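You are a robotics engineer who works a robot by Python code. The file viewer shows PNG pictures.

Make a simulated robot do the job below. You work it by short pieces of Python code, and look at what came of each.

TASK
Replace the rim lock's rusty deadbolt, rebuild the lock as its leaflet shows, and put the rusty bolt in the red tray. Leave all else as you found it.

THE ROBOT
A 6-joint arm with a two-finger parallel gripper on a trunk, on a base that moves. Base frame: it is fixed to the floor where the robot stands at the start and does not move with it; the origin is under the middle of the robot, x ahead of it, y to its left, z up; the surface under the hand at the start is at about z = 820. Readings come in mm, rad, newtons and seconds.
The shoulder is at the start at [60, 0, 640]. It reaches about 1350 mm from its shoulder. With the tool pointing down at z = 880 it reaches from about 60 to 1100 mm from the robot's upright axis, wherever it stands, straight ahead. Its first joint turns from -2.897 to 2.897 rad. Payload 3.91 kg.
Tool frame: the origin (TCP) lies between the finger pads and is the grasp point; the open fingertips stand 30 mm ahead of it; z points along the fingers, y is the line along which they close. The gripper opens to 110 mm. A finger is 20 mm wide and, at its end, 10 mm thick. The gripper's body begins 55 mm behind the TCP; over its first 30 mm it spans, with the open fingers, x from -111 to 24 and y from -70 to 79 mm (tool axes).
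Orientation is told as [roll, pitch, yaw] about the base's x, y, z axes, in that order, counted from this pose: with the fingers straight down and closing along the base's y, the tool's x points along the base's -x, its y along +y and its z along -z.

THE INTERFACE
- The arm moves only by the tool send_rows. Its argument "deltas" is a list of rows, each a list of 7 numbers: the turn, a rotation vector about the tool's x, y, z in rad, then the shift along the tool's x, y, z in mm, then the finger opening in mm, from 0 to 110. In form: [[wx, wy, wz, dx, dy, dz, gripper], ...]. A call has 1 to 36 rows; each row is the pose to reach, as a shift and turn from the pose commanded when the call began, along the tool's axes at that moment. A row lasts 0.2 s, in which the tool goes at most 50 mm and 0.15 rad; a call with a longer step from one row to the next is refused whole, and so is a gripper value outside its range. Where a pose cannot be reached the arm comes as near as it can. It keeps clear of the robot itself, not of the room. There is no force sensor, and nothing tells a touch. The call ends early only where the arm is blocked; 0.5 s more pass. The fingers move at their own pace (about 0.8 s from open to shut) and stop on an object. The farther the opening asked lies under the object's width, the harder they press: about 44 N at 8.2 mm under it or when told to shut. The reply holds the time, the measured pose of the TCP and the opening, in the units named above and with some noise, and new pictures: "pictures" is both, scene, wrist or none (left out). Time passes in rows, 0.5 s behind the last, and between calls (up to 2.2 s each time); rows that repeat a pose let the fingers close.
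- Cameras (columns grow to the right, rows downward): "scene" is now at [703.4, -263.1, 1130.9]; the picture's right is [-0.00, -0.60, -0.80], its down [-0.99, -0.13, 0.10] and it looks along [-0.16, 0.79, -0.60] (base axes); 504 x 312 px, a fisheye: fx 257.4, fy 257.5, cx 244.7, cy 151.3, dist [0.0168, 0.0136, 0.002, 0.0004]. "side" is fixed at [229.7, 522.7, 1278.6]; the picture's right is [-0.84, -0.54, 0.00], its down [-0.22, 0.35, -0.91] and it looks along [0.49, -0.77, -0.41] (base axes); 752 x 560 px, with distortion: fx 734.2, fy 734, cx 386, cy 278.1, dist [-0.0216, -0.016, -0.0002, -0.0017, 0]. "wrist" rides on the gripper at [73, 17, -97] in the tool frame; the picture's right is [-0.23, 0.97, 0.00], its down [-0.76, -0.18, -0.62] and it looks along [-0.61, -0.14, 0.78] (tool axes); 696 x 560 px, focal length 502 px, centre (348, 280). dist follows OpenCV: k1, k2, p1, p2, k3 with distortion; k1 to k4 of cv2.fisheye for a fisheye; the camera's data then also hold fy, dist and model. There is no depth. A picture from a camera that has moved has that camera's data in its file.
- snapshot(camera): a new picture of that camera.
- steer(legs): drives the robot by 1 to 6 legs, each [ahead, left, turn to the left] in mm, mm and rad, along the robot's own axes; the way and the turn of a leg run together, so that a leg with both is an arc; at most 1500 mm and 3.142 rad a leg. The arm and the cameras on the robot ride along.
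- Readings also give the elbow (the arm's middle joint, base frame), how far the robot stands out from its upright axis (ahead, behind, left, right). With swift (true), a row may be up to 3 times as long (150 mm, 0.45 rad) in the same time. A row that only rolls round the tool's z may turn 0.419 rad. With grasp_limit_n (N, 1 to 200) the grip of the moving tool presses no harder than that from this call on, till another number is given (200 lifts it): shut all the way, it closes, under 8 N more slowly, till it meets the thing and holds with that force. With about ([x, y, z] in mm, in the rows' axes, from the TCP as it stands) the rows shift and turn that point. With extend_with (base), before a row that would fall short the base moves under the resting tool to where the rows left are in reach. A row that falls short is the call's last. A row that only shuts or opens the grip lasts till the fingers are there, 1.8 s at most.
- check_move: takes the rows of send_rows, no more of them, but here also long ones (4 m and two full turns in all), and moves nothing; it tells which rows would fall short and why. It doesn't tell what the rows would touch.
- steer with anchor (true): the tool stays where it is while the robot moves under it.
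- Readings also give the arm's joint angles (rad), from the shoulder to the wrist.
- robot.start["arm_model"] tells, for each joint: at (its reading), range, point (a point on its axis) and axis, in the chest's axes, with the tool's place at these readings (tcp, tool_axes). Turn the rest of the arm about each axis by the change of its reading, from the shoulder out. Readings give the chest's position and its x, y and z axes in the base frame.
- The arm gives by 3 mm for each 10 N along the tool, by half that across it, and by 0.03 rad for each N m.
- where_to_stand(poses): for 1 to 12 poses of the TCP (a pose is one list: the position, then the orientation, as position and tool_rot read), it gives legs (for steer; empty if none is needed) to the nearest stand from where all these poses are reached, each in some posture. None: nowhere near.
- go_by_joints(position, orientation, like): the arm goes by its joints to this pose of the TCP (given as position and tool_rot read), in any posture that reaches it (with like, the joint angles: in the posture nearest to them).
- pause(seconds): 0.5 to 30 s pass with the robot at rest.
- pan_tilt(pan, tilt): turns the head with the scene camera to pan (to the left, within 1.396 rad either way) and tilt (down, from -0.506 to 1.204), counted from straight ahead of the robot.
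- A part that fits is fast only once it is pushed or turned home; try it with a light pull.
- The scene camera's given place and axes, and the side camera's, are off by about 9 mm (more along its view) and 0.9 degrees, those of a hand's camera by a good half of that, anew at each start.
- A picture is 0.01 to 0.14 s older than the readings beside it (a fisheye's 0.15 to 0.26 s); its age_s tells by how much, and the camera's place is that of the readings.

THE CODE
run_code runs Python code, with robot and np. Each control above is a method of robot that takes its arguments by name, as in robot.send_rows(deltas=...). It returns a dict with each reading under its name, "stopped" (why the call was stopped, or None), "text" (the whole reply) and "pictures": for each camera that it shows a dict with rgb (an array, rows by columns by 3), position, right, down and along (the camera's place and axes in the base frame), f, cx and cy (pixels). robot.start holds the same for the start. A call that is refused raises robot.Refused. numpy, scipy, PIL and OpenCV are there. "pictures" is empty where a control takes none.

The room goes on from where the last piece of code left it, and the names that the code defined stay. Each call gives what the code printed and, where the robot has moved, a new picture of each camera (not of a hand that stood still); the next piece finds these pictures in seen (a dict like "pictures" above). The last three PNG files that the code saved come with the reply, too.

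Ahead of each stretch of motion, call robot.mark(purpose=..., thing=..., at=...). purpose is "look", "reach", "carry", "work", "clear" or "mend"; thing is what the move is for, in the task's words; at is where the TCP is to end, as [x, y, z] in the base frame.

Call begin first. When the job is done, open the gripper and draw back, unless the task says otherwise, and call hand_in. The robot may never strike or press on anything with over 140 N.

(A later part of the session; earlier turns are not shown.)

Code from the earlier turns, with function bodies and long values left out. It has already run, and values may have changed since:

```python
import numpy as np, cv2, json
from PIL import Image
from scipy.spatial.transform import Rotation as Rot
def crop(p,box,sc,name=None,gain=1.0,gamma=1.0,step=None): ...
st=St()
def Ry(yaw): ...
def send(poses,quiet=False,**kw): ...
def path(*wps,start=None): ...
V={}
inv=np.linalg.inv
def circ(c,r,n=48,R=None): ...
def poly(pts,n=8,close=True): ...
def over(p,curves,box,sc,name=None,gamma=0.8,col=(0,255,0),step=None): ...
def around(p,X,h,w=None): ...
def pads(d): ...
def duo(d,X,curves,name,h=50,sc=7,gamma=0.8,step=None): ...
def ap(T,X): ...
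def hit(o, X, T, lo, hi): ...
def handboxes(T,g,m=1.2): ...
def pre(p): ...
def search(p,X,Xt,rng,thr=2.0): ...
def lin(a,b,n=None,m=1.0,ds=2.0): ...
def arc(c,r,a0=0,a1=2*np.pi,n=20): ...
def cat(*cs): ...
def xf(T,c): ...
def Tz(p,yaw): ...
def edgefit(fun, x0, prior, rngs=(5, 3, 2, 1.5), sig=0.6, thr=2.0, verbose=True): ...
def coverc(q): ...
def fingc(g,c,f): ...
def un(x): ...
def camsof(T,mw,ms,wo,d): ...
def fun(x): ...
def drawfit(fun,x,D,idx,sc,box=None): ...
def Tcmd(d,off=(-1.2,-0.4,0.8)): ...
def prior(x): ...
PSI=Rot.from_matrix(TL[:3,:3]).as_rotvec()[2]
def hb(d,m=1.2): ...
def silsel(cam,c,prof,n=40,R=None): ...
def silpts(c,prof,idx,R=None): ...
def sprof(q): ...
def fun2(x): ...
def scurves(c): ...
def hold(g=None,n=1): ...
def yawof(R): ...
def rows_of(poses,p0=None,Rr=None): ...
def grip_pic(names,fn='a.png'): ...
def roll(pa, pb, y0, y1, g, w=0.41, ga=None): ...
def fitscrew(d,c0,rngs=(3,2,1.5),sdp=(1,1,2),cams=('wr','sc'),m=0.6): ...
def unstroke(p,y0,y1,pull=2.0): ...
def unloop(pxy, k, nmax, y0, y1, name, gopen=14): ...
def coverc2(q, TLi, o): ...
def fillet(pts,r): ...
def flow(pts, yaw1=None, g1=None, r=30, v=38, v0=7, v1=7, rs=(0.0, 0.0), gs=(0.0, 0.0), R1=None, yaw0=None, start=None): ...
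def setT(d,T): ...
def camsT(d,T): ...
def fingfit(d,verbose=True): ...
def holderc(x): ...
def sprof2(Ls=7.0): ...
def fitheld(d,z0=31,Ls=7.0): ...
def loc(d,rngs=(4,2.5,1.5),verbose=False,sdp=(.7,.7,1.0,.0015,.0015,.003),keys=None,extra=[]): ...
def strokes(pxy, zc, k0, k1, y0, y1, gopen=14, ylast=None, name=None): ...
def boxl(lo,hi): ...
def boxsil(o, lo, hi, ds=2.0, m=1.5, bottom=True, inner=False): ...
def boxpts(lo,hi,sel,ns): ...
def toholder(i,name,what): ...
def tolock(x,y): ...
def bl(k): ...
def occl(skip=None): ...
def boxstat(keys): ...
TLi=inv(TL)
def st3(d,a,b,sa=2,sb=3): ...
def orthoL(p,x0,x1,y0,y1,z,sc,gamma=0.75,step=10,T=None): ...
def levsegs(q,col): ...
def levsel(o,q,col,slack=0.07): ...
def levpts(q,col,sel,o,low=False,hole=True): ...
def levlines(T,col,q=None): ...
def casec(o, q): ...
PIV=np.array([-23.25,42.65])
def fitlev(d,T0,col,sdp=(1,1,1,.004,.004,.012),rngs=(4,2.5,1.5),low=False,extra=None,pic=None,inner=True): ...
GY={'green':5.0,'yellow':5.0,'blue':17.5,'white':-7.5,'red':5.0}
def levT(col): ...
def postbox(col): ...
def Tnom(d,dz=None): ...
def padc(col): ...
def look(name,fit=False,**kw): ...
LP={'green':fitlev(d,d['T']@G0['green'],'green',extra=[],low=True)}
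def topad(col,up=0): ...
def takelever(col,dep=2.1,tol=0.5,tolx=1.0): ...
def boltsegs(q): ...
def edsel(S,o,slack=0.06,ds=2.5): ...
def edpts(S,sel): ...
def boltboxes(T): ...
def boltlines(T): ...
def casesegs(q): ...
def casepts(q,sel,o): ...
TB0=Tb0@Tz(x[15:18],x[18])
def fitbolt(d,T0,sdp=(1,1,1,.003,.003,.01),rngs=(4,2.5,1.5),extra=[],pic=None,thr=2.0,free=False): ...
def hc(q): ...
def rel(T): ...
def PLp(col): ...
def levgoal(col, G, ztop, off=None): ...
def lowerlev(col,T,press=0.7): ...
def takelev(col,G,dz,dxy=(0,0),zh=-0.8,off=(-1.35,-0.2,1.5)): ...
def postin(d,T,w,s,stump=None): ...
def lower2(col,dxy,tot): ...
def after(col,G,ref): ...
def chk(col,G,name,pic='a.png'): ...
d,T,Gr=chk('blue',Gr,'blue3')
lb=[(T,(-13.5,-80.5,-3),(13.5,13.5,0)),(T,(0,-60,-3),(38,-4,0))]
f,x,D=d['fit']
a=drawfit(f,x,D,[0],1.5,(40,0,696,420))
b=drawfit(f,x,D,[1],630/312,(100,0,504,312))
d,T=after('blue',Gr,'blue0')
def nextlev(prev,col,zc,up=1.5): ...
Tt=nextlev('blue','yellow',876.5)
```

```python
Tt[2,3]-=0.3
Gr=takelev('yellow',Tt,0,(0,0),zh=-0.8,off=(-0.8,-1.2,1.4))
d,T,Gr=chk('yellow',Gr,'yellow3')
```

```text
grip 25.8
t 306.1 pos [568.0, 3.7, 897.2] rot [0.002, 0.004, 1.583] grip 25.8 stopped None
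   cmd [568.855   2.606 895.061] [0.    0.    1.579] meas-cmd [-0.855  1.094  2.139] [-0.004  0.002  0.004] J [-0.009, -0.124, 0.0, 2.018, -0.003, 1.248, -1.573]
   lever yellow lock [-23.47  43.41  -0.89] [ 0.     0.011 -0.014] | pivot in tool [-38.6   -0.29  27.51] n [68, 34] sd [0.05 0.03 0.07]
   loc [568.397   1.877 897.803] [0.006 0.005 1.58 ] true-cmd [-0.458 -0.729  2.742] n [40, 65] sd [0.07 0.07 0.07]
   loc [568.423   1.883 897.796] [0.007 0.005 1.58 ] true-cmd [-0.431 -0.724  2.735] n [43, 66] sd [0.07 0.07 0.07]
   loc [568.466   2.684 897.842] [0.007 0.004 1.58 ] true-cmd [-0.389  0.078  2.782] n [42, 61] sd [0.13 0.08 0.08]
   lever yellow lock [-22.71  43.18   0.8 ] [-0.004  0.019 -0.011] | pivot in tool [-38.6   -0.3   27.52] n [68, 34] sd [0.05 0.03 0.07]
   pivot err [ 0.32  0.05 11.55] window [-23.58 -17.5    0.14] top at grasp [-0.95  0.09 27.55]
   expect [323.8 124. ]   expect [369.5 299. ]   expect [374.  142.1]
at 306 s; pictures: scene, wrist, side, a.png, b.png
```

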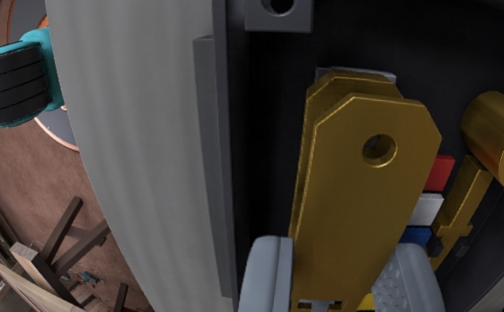

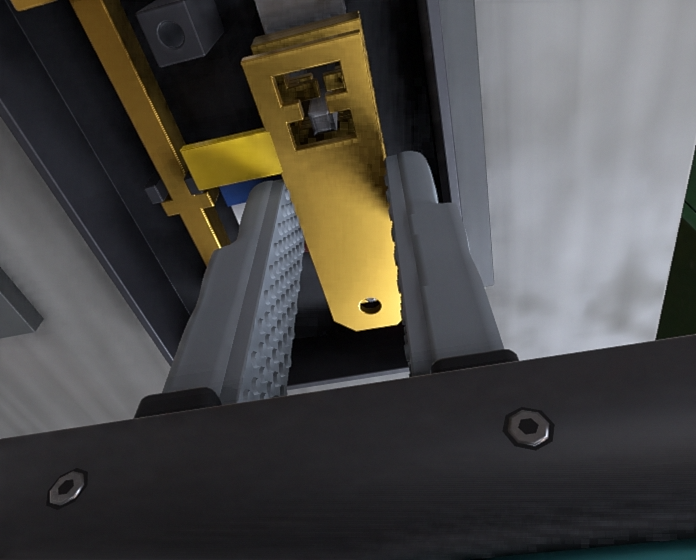

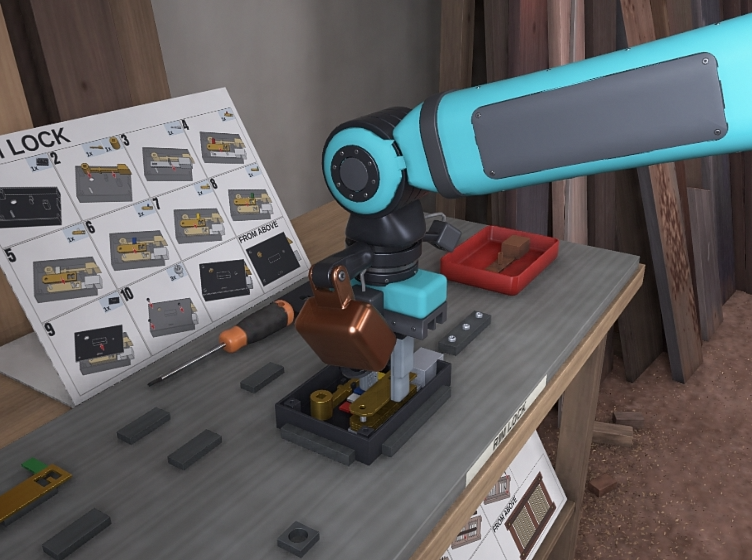

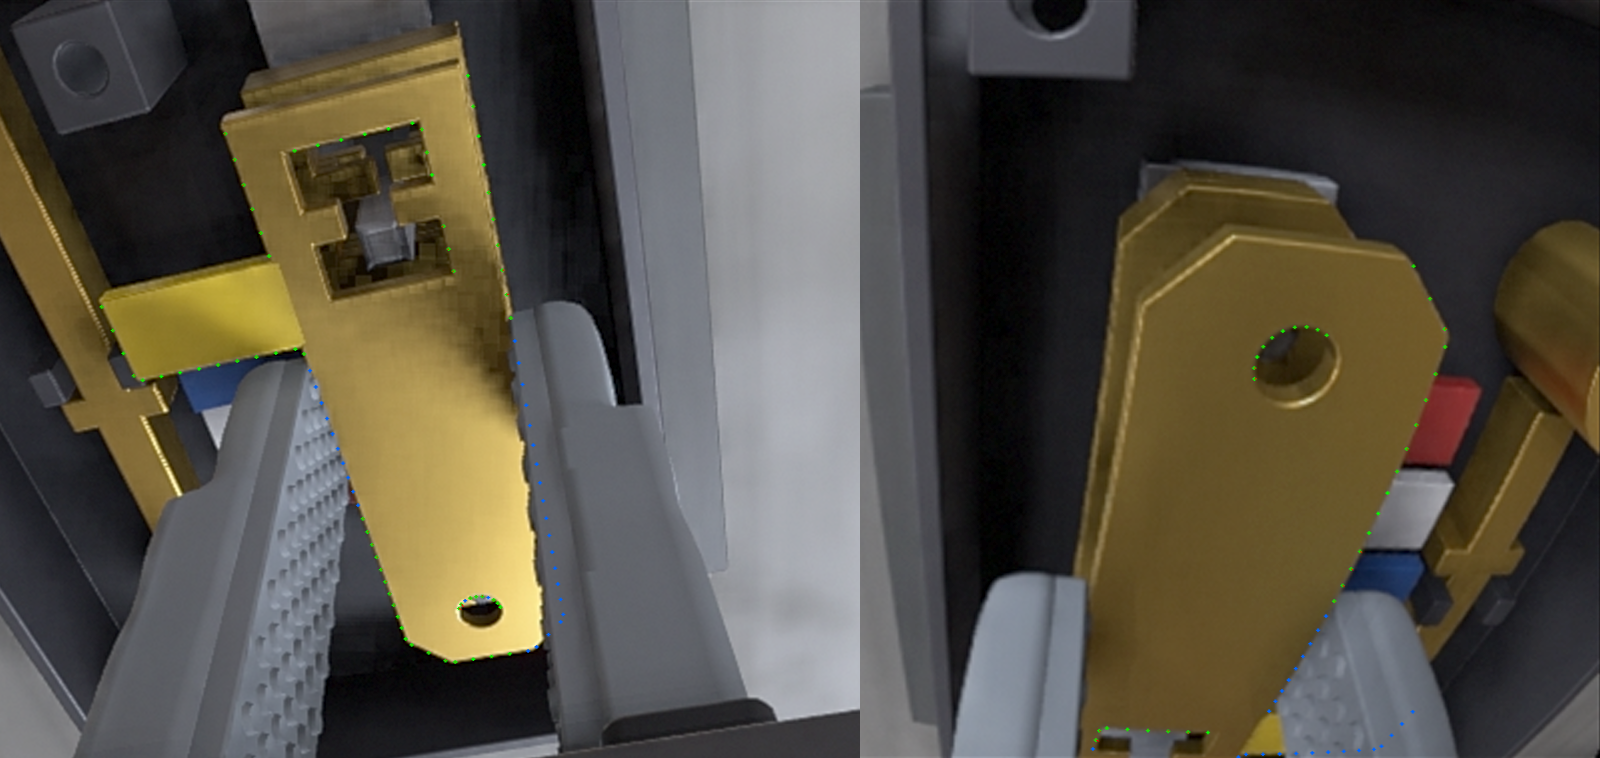

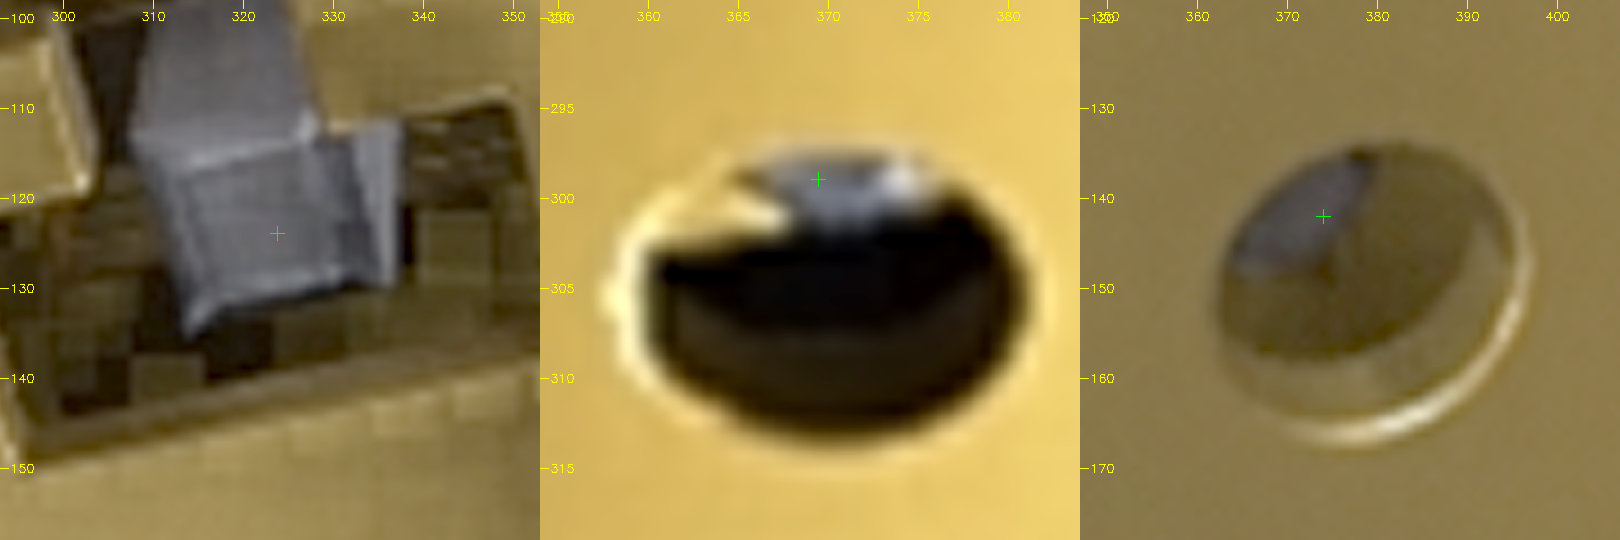

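```python
X=postin(d,T,(370.3,297.3),(370,139.7),(321.6,122.5))
```

```text
post tip in lever [-0.46  0.03 -4.39] per cam [array([-0.28,  0.1 ]), array([-0.65,  0.02])]
stump [  0.59 -60.36  -5.29]
at 306 s; pictures: none, as the robot has not moved
```

```python
def lower2(col,dxy,tot,dyaw=0.0):
    p0=st.p.copy(); dxy=np.array(dxy,float); pe=p0+np.r_[dxy,-tot]; R1=Ry(yawof(st.R)+dyaw)
    robot.mark(purpose='carry',thing=col+' lever',at=list(pe))
    ps=path((p0+np.r_[dxy,-0.9],R1,None,dict(n=1)),(pe,None,None,dict(n=int(np.ceil((tot-0.9)/2.2)))))
    send(ps+ps[-1:])
lower2('yellow',(0,0),11.6,0.008)
d,T=after('yellow',Gr,'yellow0')
```

```text
t 307.9 pos [567.6, 4.4, 886.7] rot [0.0, 0.0, 1.588] grip 25.8 stopped None
   cmd [568.855   2.606 883.461] [0.    0.    1.587] meas-cmd [-1.255  1.794  3.239] [0.    0.    0.001] J [-0.007, -0.122, 0.0, 2.035, -0.002, 1.225, -1.578]
   lever yellow lock [-23.75  43.4  -12.54] [-0.001  0.014 -0.004] | pivot in tool [-38.59  -0.32  27.56] n [68, 33] sd [0.06 0.04 0.08]
in tool before [-38.6   -0.3   27.52]
at 308 s; pictures: scene, wrist, side, a.png, b.png, c.png
```

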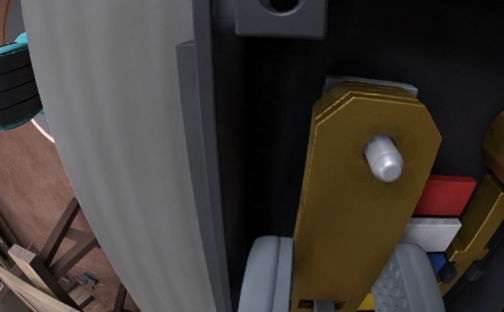

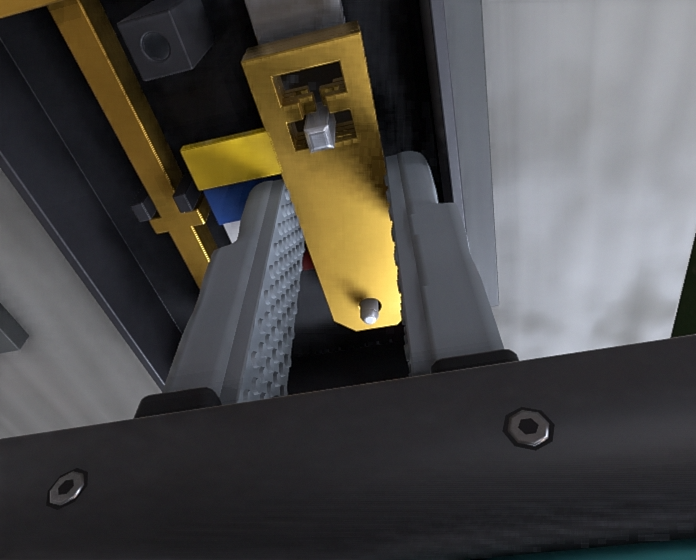

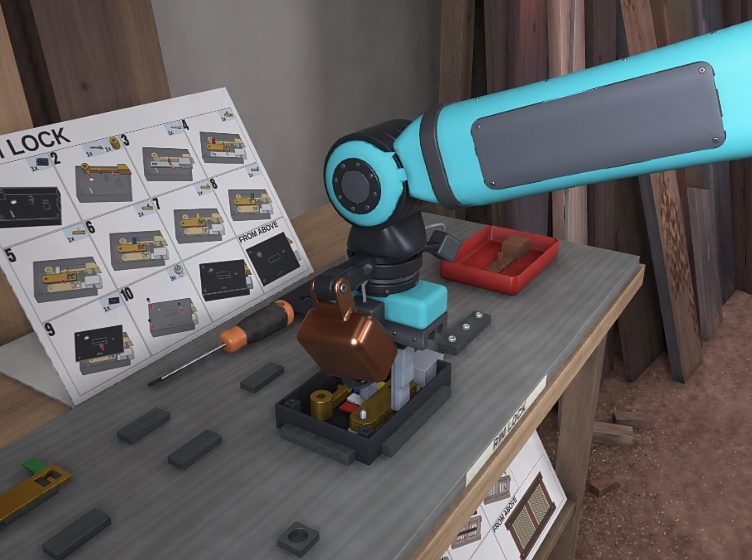

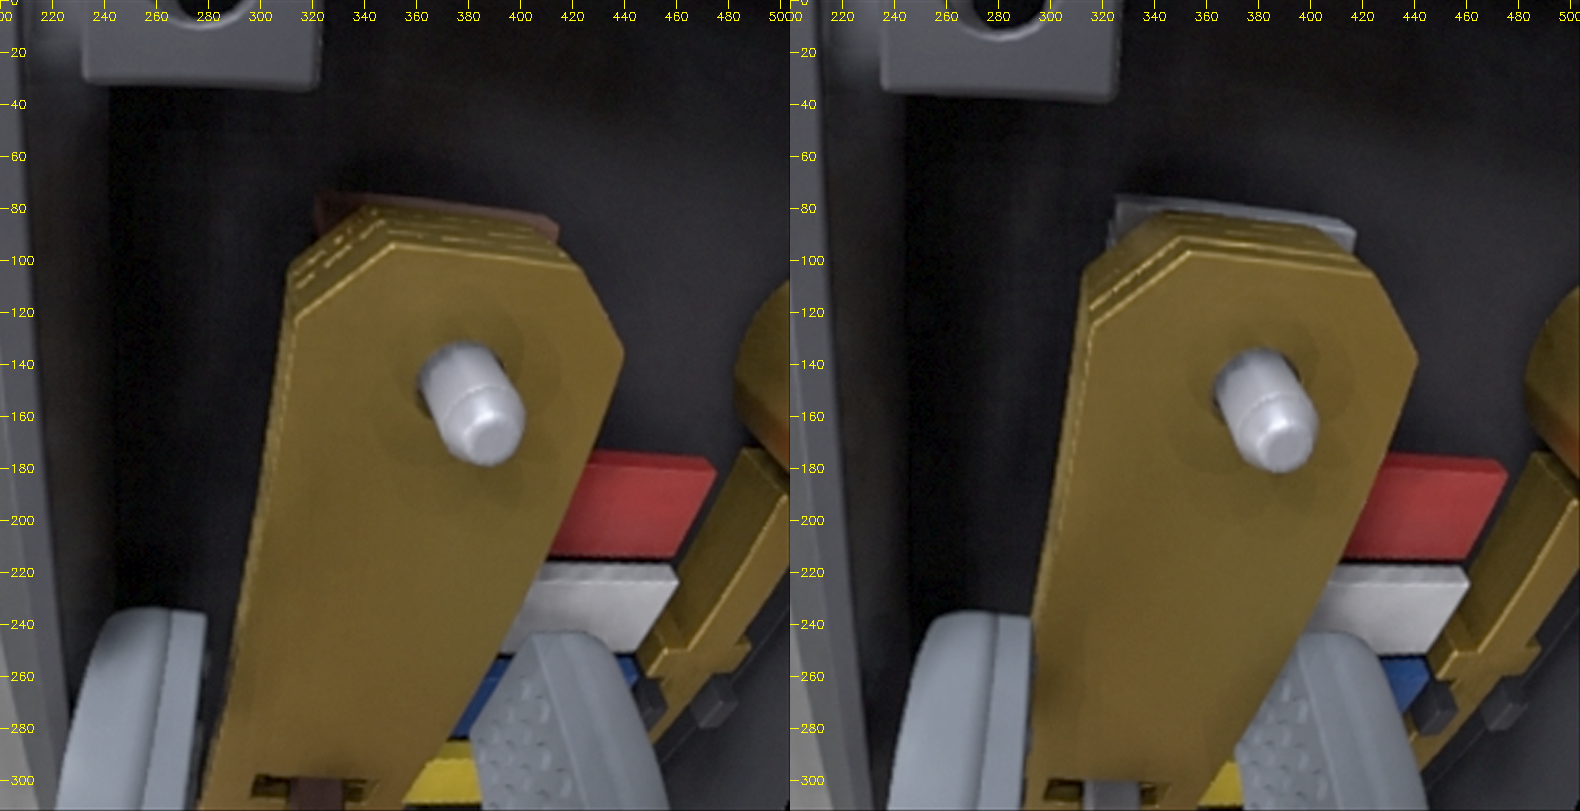

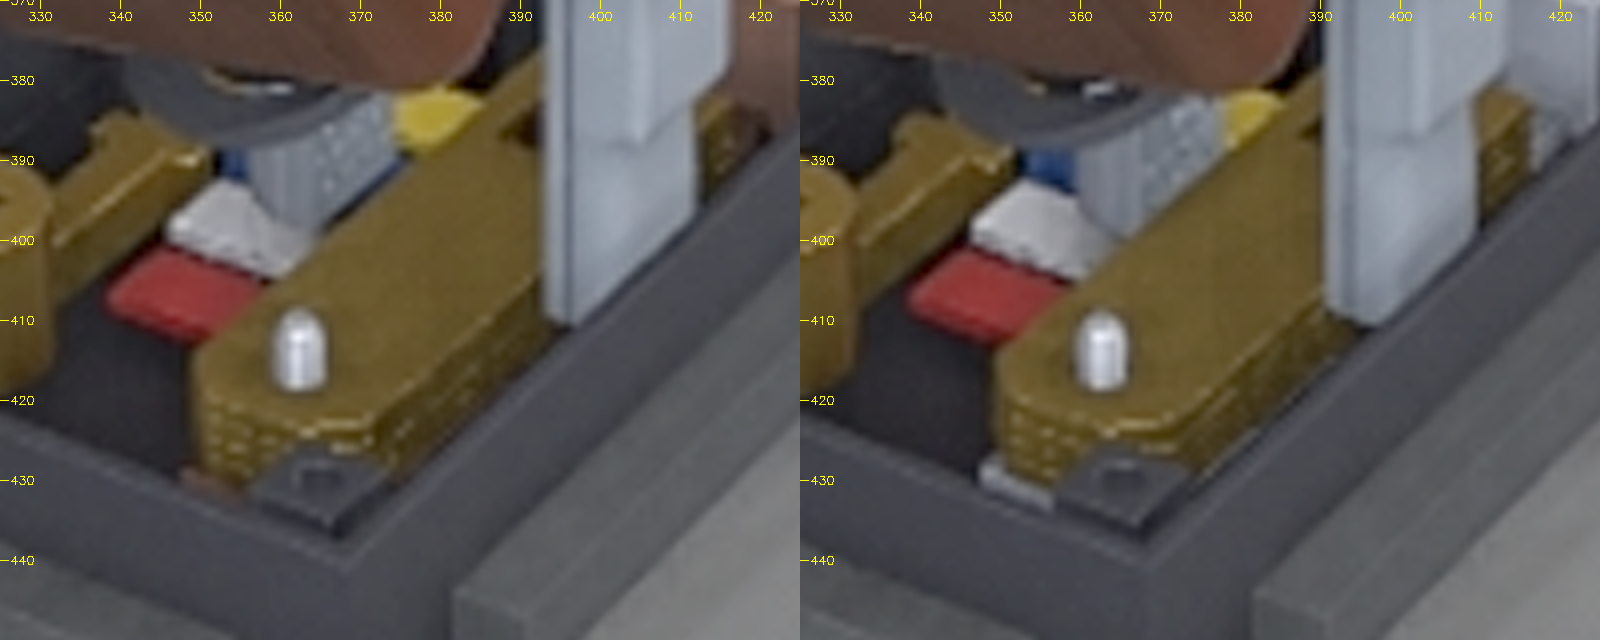

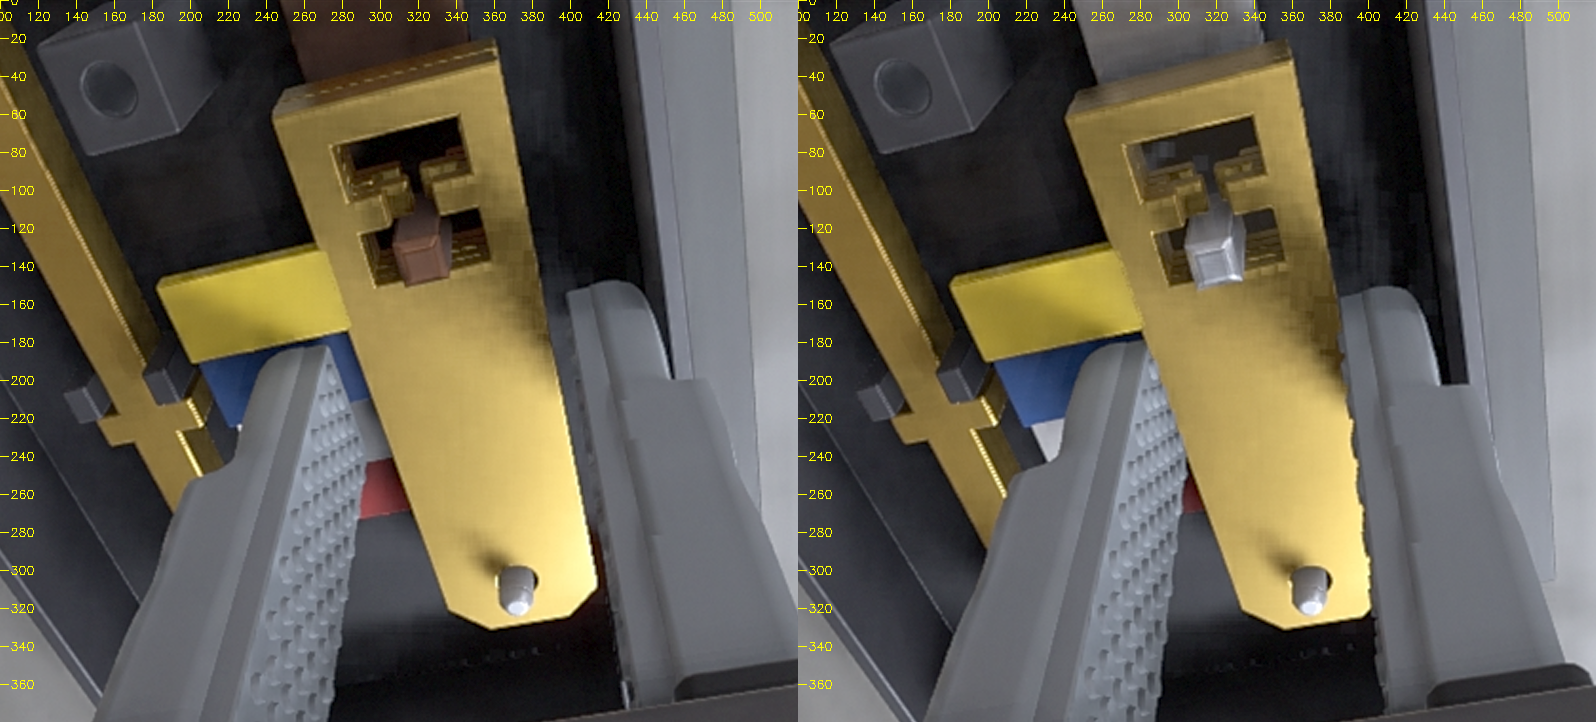

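```python
Tt=nextlev('yellow','green',875.9)
```

```text
t 312.2 pos [752.2, 286.0, 876.6] rot [0.004, 0.0, 1.58] grip 32.7 stopped None
   cmd [754.107 282.903 875.9  ] [0.    0.    1.579] meas-cmd [-1.907  3.097  0.7  ] [-0.     0.004  0.001] J [-0.389, 0.278, 0.0, 1.58, 0.002, 1.283, -1.189]
   lever green lock [164.42 321.26 -20.72] [-0.002  0.004 -0.003] | pivot in tool [-38.03  -0.12  28.18] n [98, 47] sd [0.04 0.03 0.06]
top at grasp [-0.38 -0.17 28.16] yaw in tool [-1.     0.001  0.001]
at 312 s; pictures: scene, wrist, side, a.png, b.png
```

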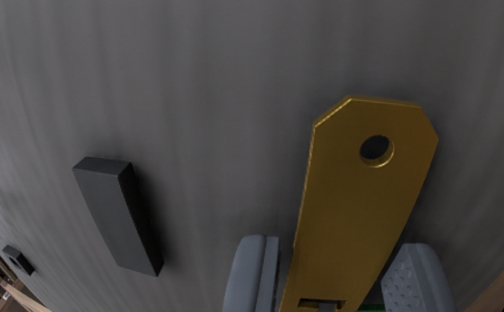

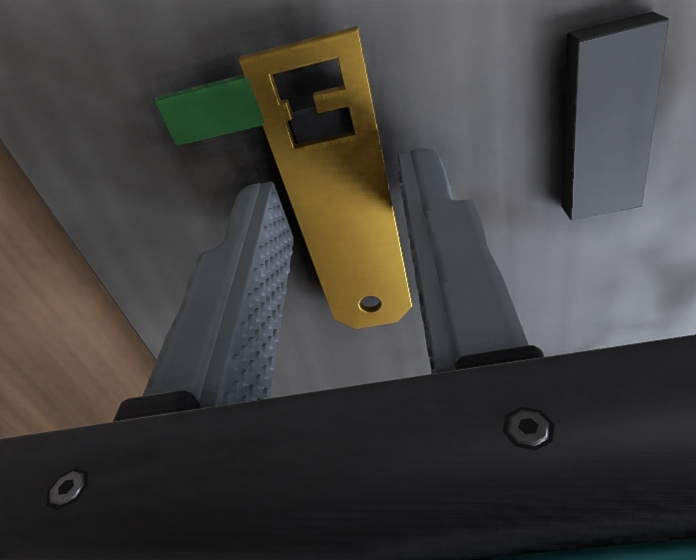

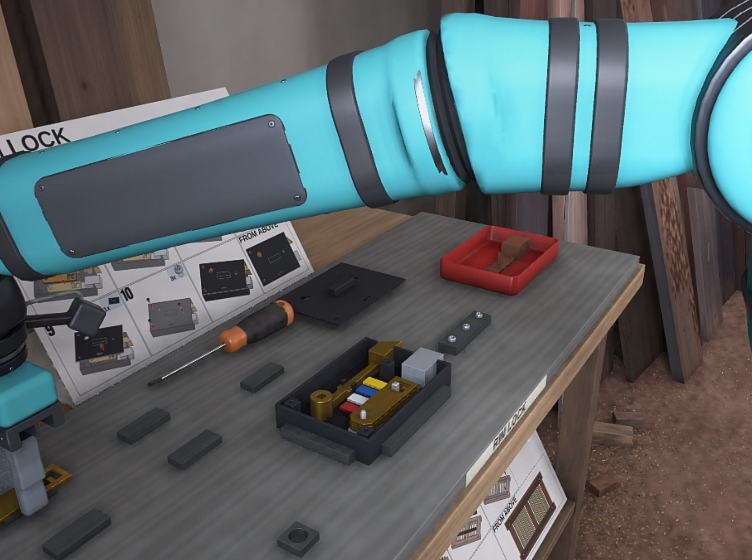

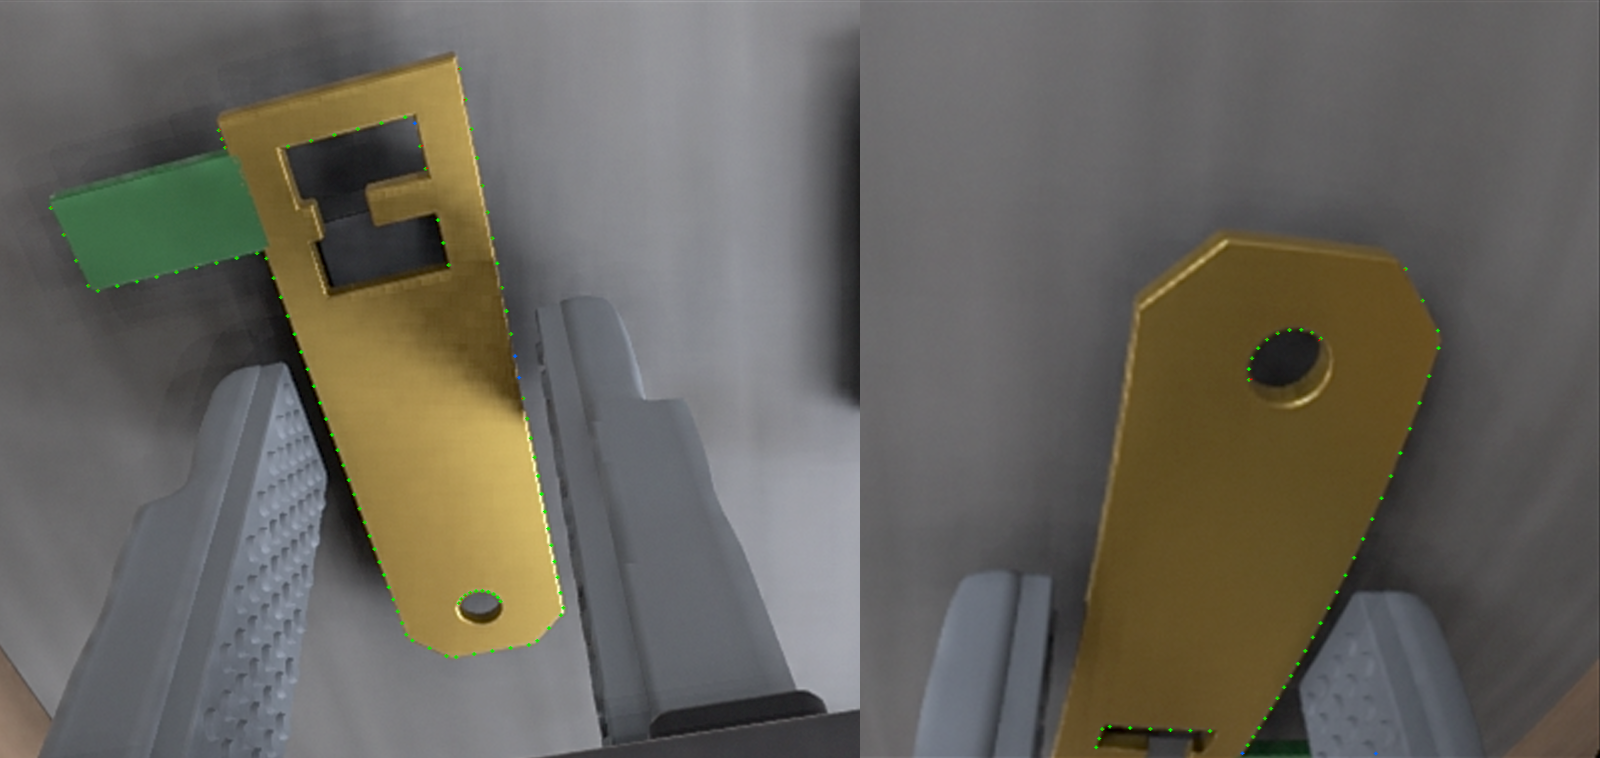

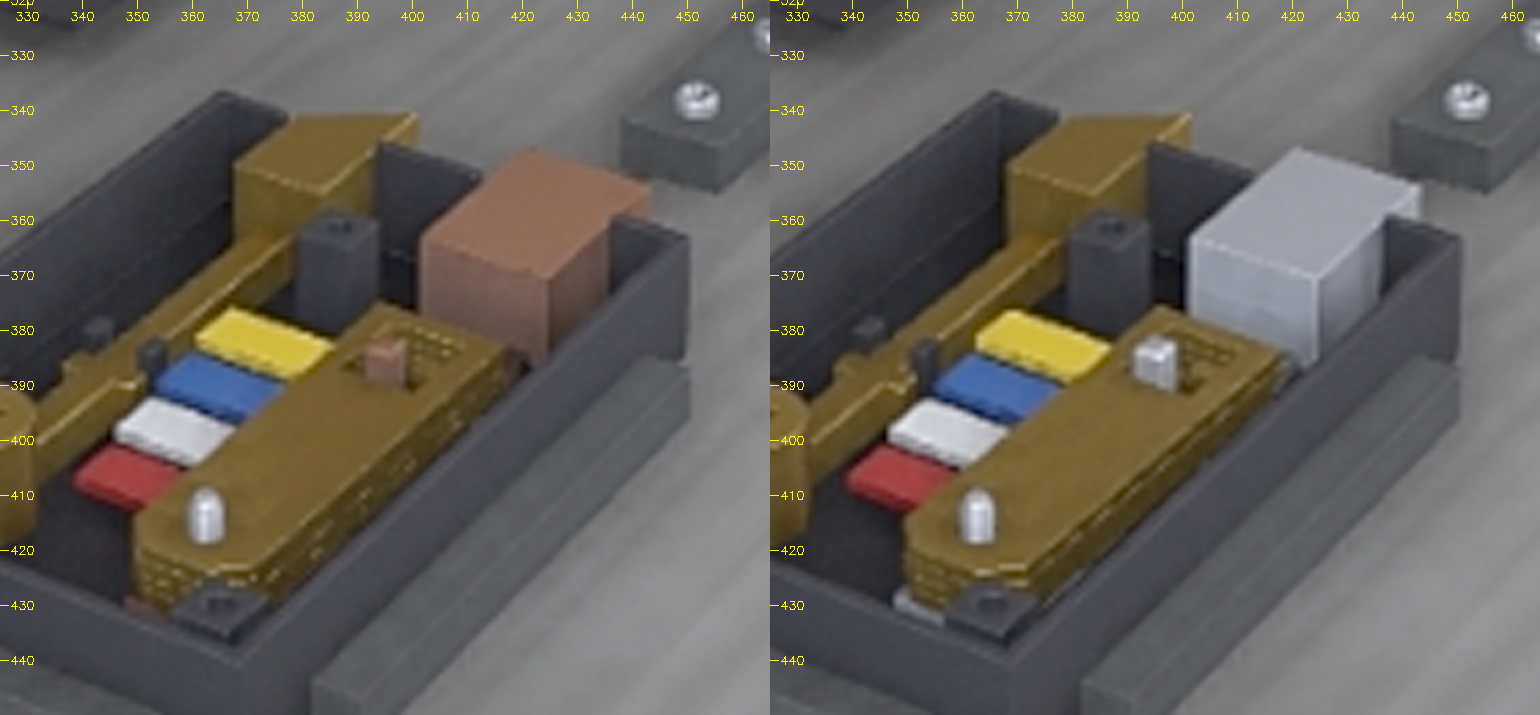

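```python
Tt[2,3]-=0.5
Gr=takelev('green',Tt,0,(0,0),zh=-0.8,off=(-0.7,-1.2,1.6))
d,T,Gr=chk('green',Gr,'green3')
```

```text
grip 25.9
t 316.6 pos [567.3, 3.9, 896.5] rot [0.005, 0.0, 1.58] grip 25.9 stopped None
   cmd [568.749   3.02  894.618] [0.    0.    1.582] meas-cmd [-1.449  0.88   1.882] [-0.     0.005 -0.002] J [-0.007, -0.124, 0.0, 2.019, 0.0, 1.248, -1.571]
   lever green lock [-23.69  43.34  -1.15] [-0.004  0.009 -0.008] | pivot in tool [-38.11  -0.3   27.33] n [72, 36] sd [0.05 0.04 0.07]
   loc [568.477   2.508 896.366] [0.007 0.004 1.577] true-cmd [-0.272 -0.513  1.748] n [42, 62] sd [0.07 0.08 0.08]
   loc [568.447   2.493 896.338] [0.007 0.003 1.577] true-cmd [-0.302 -0.528  1.72 ] n [43, 61] sd [0.07 0.08 0.08]
   loc [568.437   2.508 896.331] [0.007 0.003 1.578] true-cmd [-0.312 -0.513  1.713] n [45, 61] sd [0.06 0.08 0.08]
   lever green lock [-22.58  43.35  -0.44] [-0.007  0.02  -0.011] | pivot in tool [-38.12  -0.32  27.33] n [71, 36] sd [0.05 0.04 0.08]
   pivot err [0.45 0.22 7.21] window [-23.44 -17.32  -0.91] top at grasp [-0.47 -0.03 27.2 ]
   expect [322.6 122.9]   expect [369.1 298.2]   expect [373.8 144.7]
at 317 s; pictures: scene, wrist, side, a.png, b.png
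```

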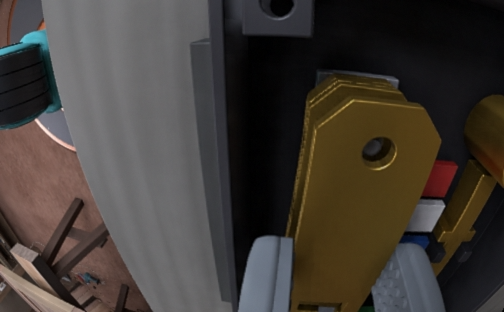

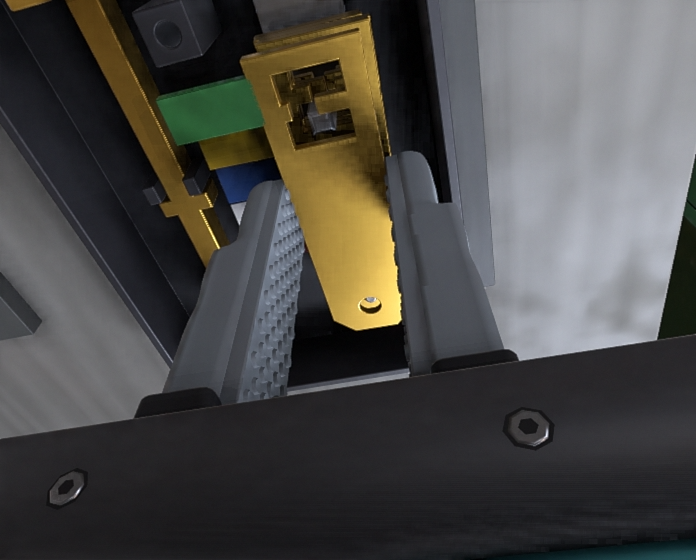

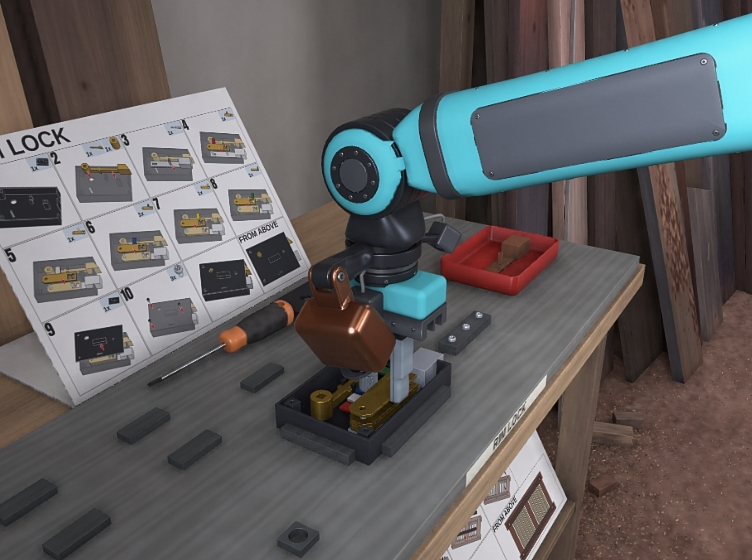

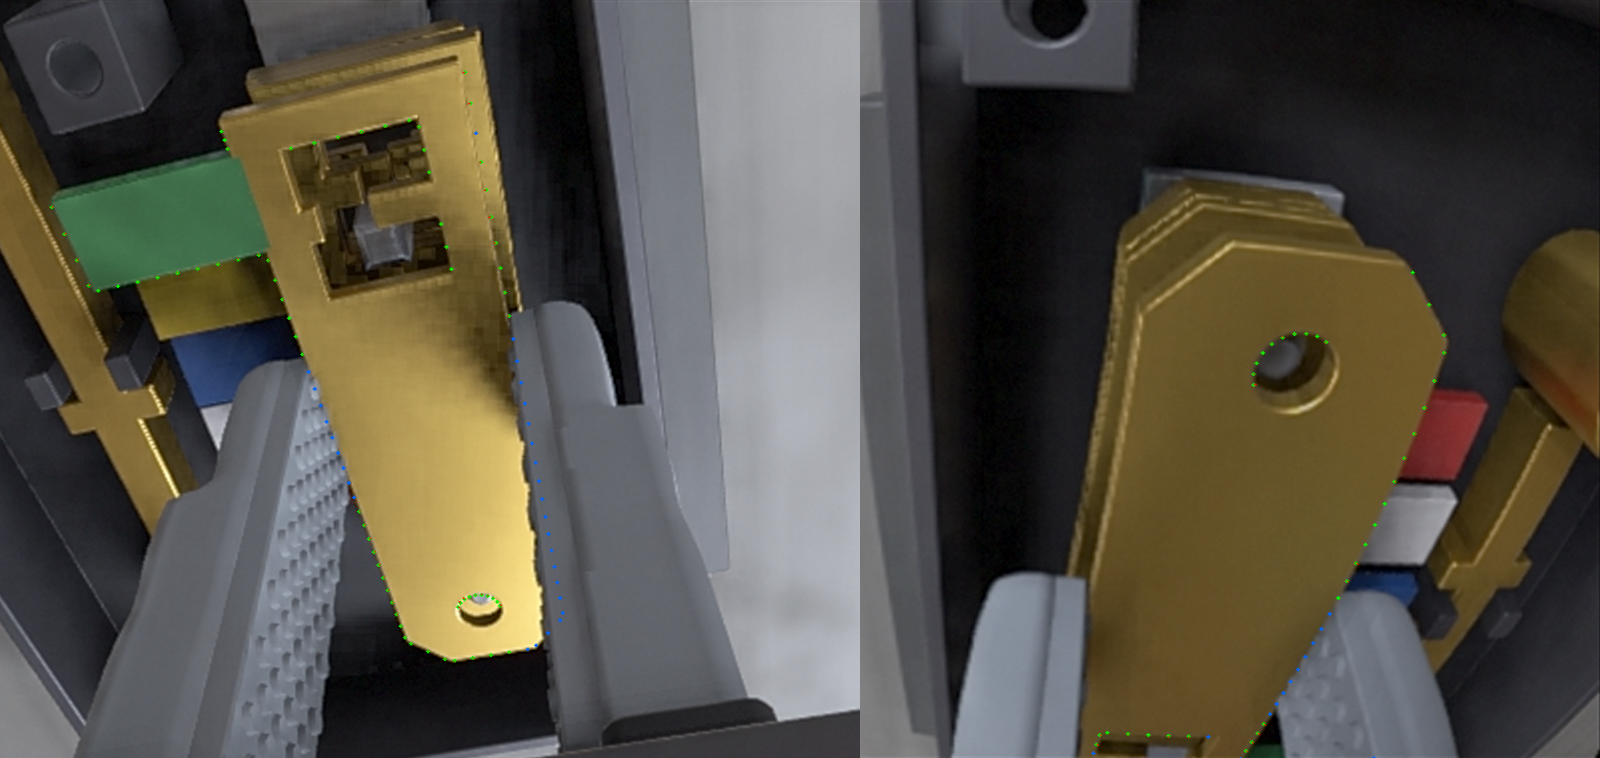

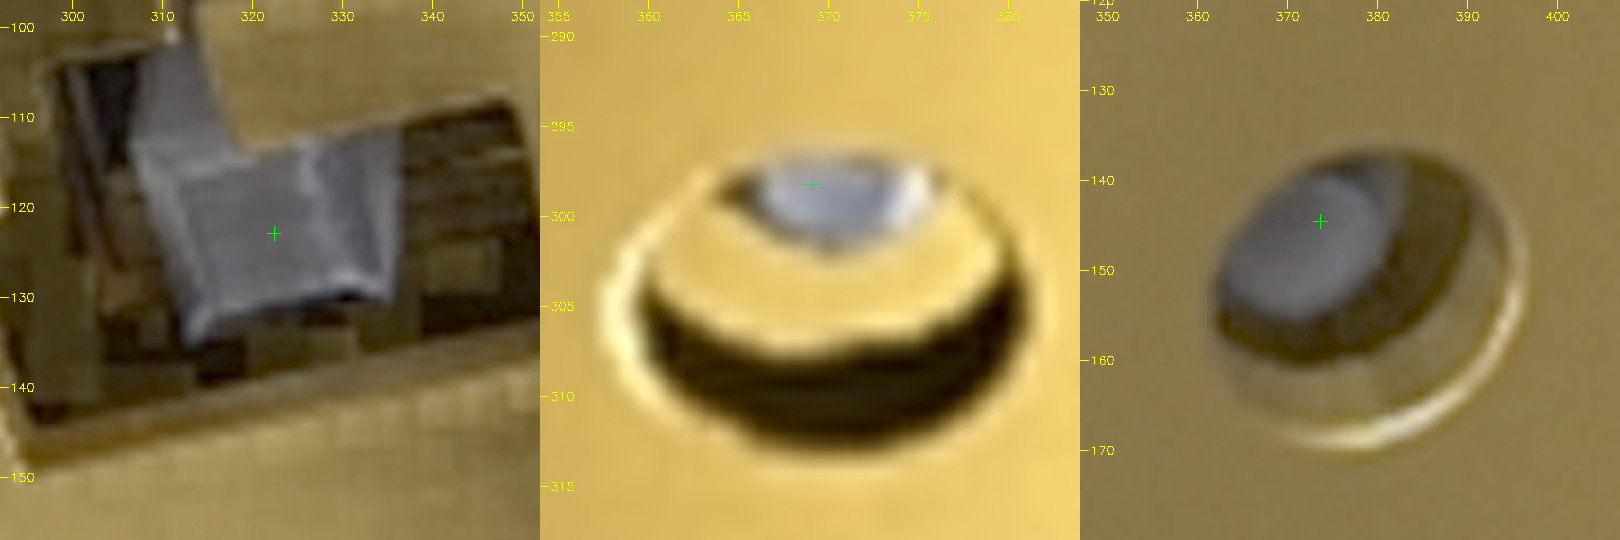

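```python
X=postin(d,T,(370.1,297.8),(371.7,147.3),(320.8,122.7))
dx,dy=X[0]+0.15,X[1]
assert abs(dx)<0.8 and abs(dy)<0.8
lower2('green',(dx+0.3,dy),3.34-X[2]+0.9,0.008)
d,T=after('green',Gr,'g0')
```

```text
post tip in lever [-0.43 -0.45 -3.13] per cam [array([-0.41, -0.44]), array([-0.46, -0.45])]
stump [  0.36 -60.49  -4.03]
t 317.8 pos [568.4, 3.2, 889.5] rot [-0.004, 0.001, 1.587] grip 25.9 stopped None
   cmd [568.766   2.568 887.248] [0.   0.   1.59] meas-cmd [-0.366  0.632  2.252] [-0.001 -0.004 -0.003] J [-0.005, -0.124, 0.0, 2.032, 0.002, 1.229, -1.581]
   lever green lock [-24.04  42.88  -8.37] [-0.003  0.016  0.001] | pivot in tool [-38.1   -0.25  27.19] n [68, 35] sd [0.05 0.04 0.07]
in tool before [-38.12  -0.32  27.33]
at 318 s; pictures: scene, wrist, side, a.png, b.png, c.png
```

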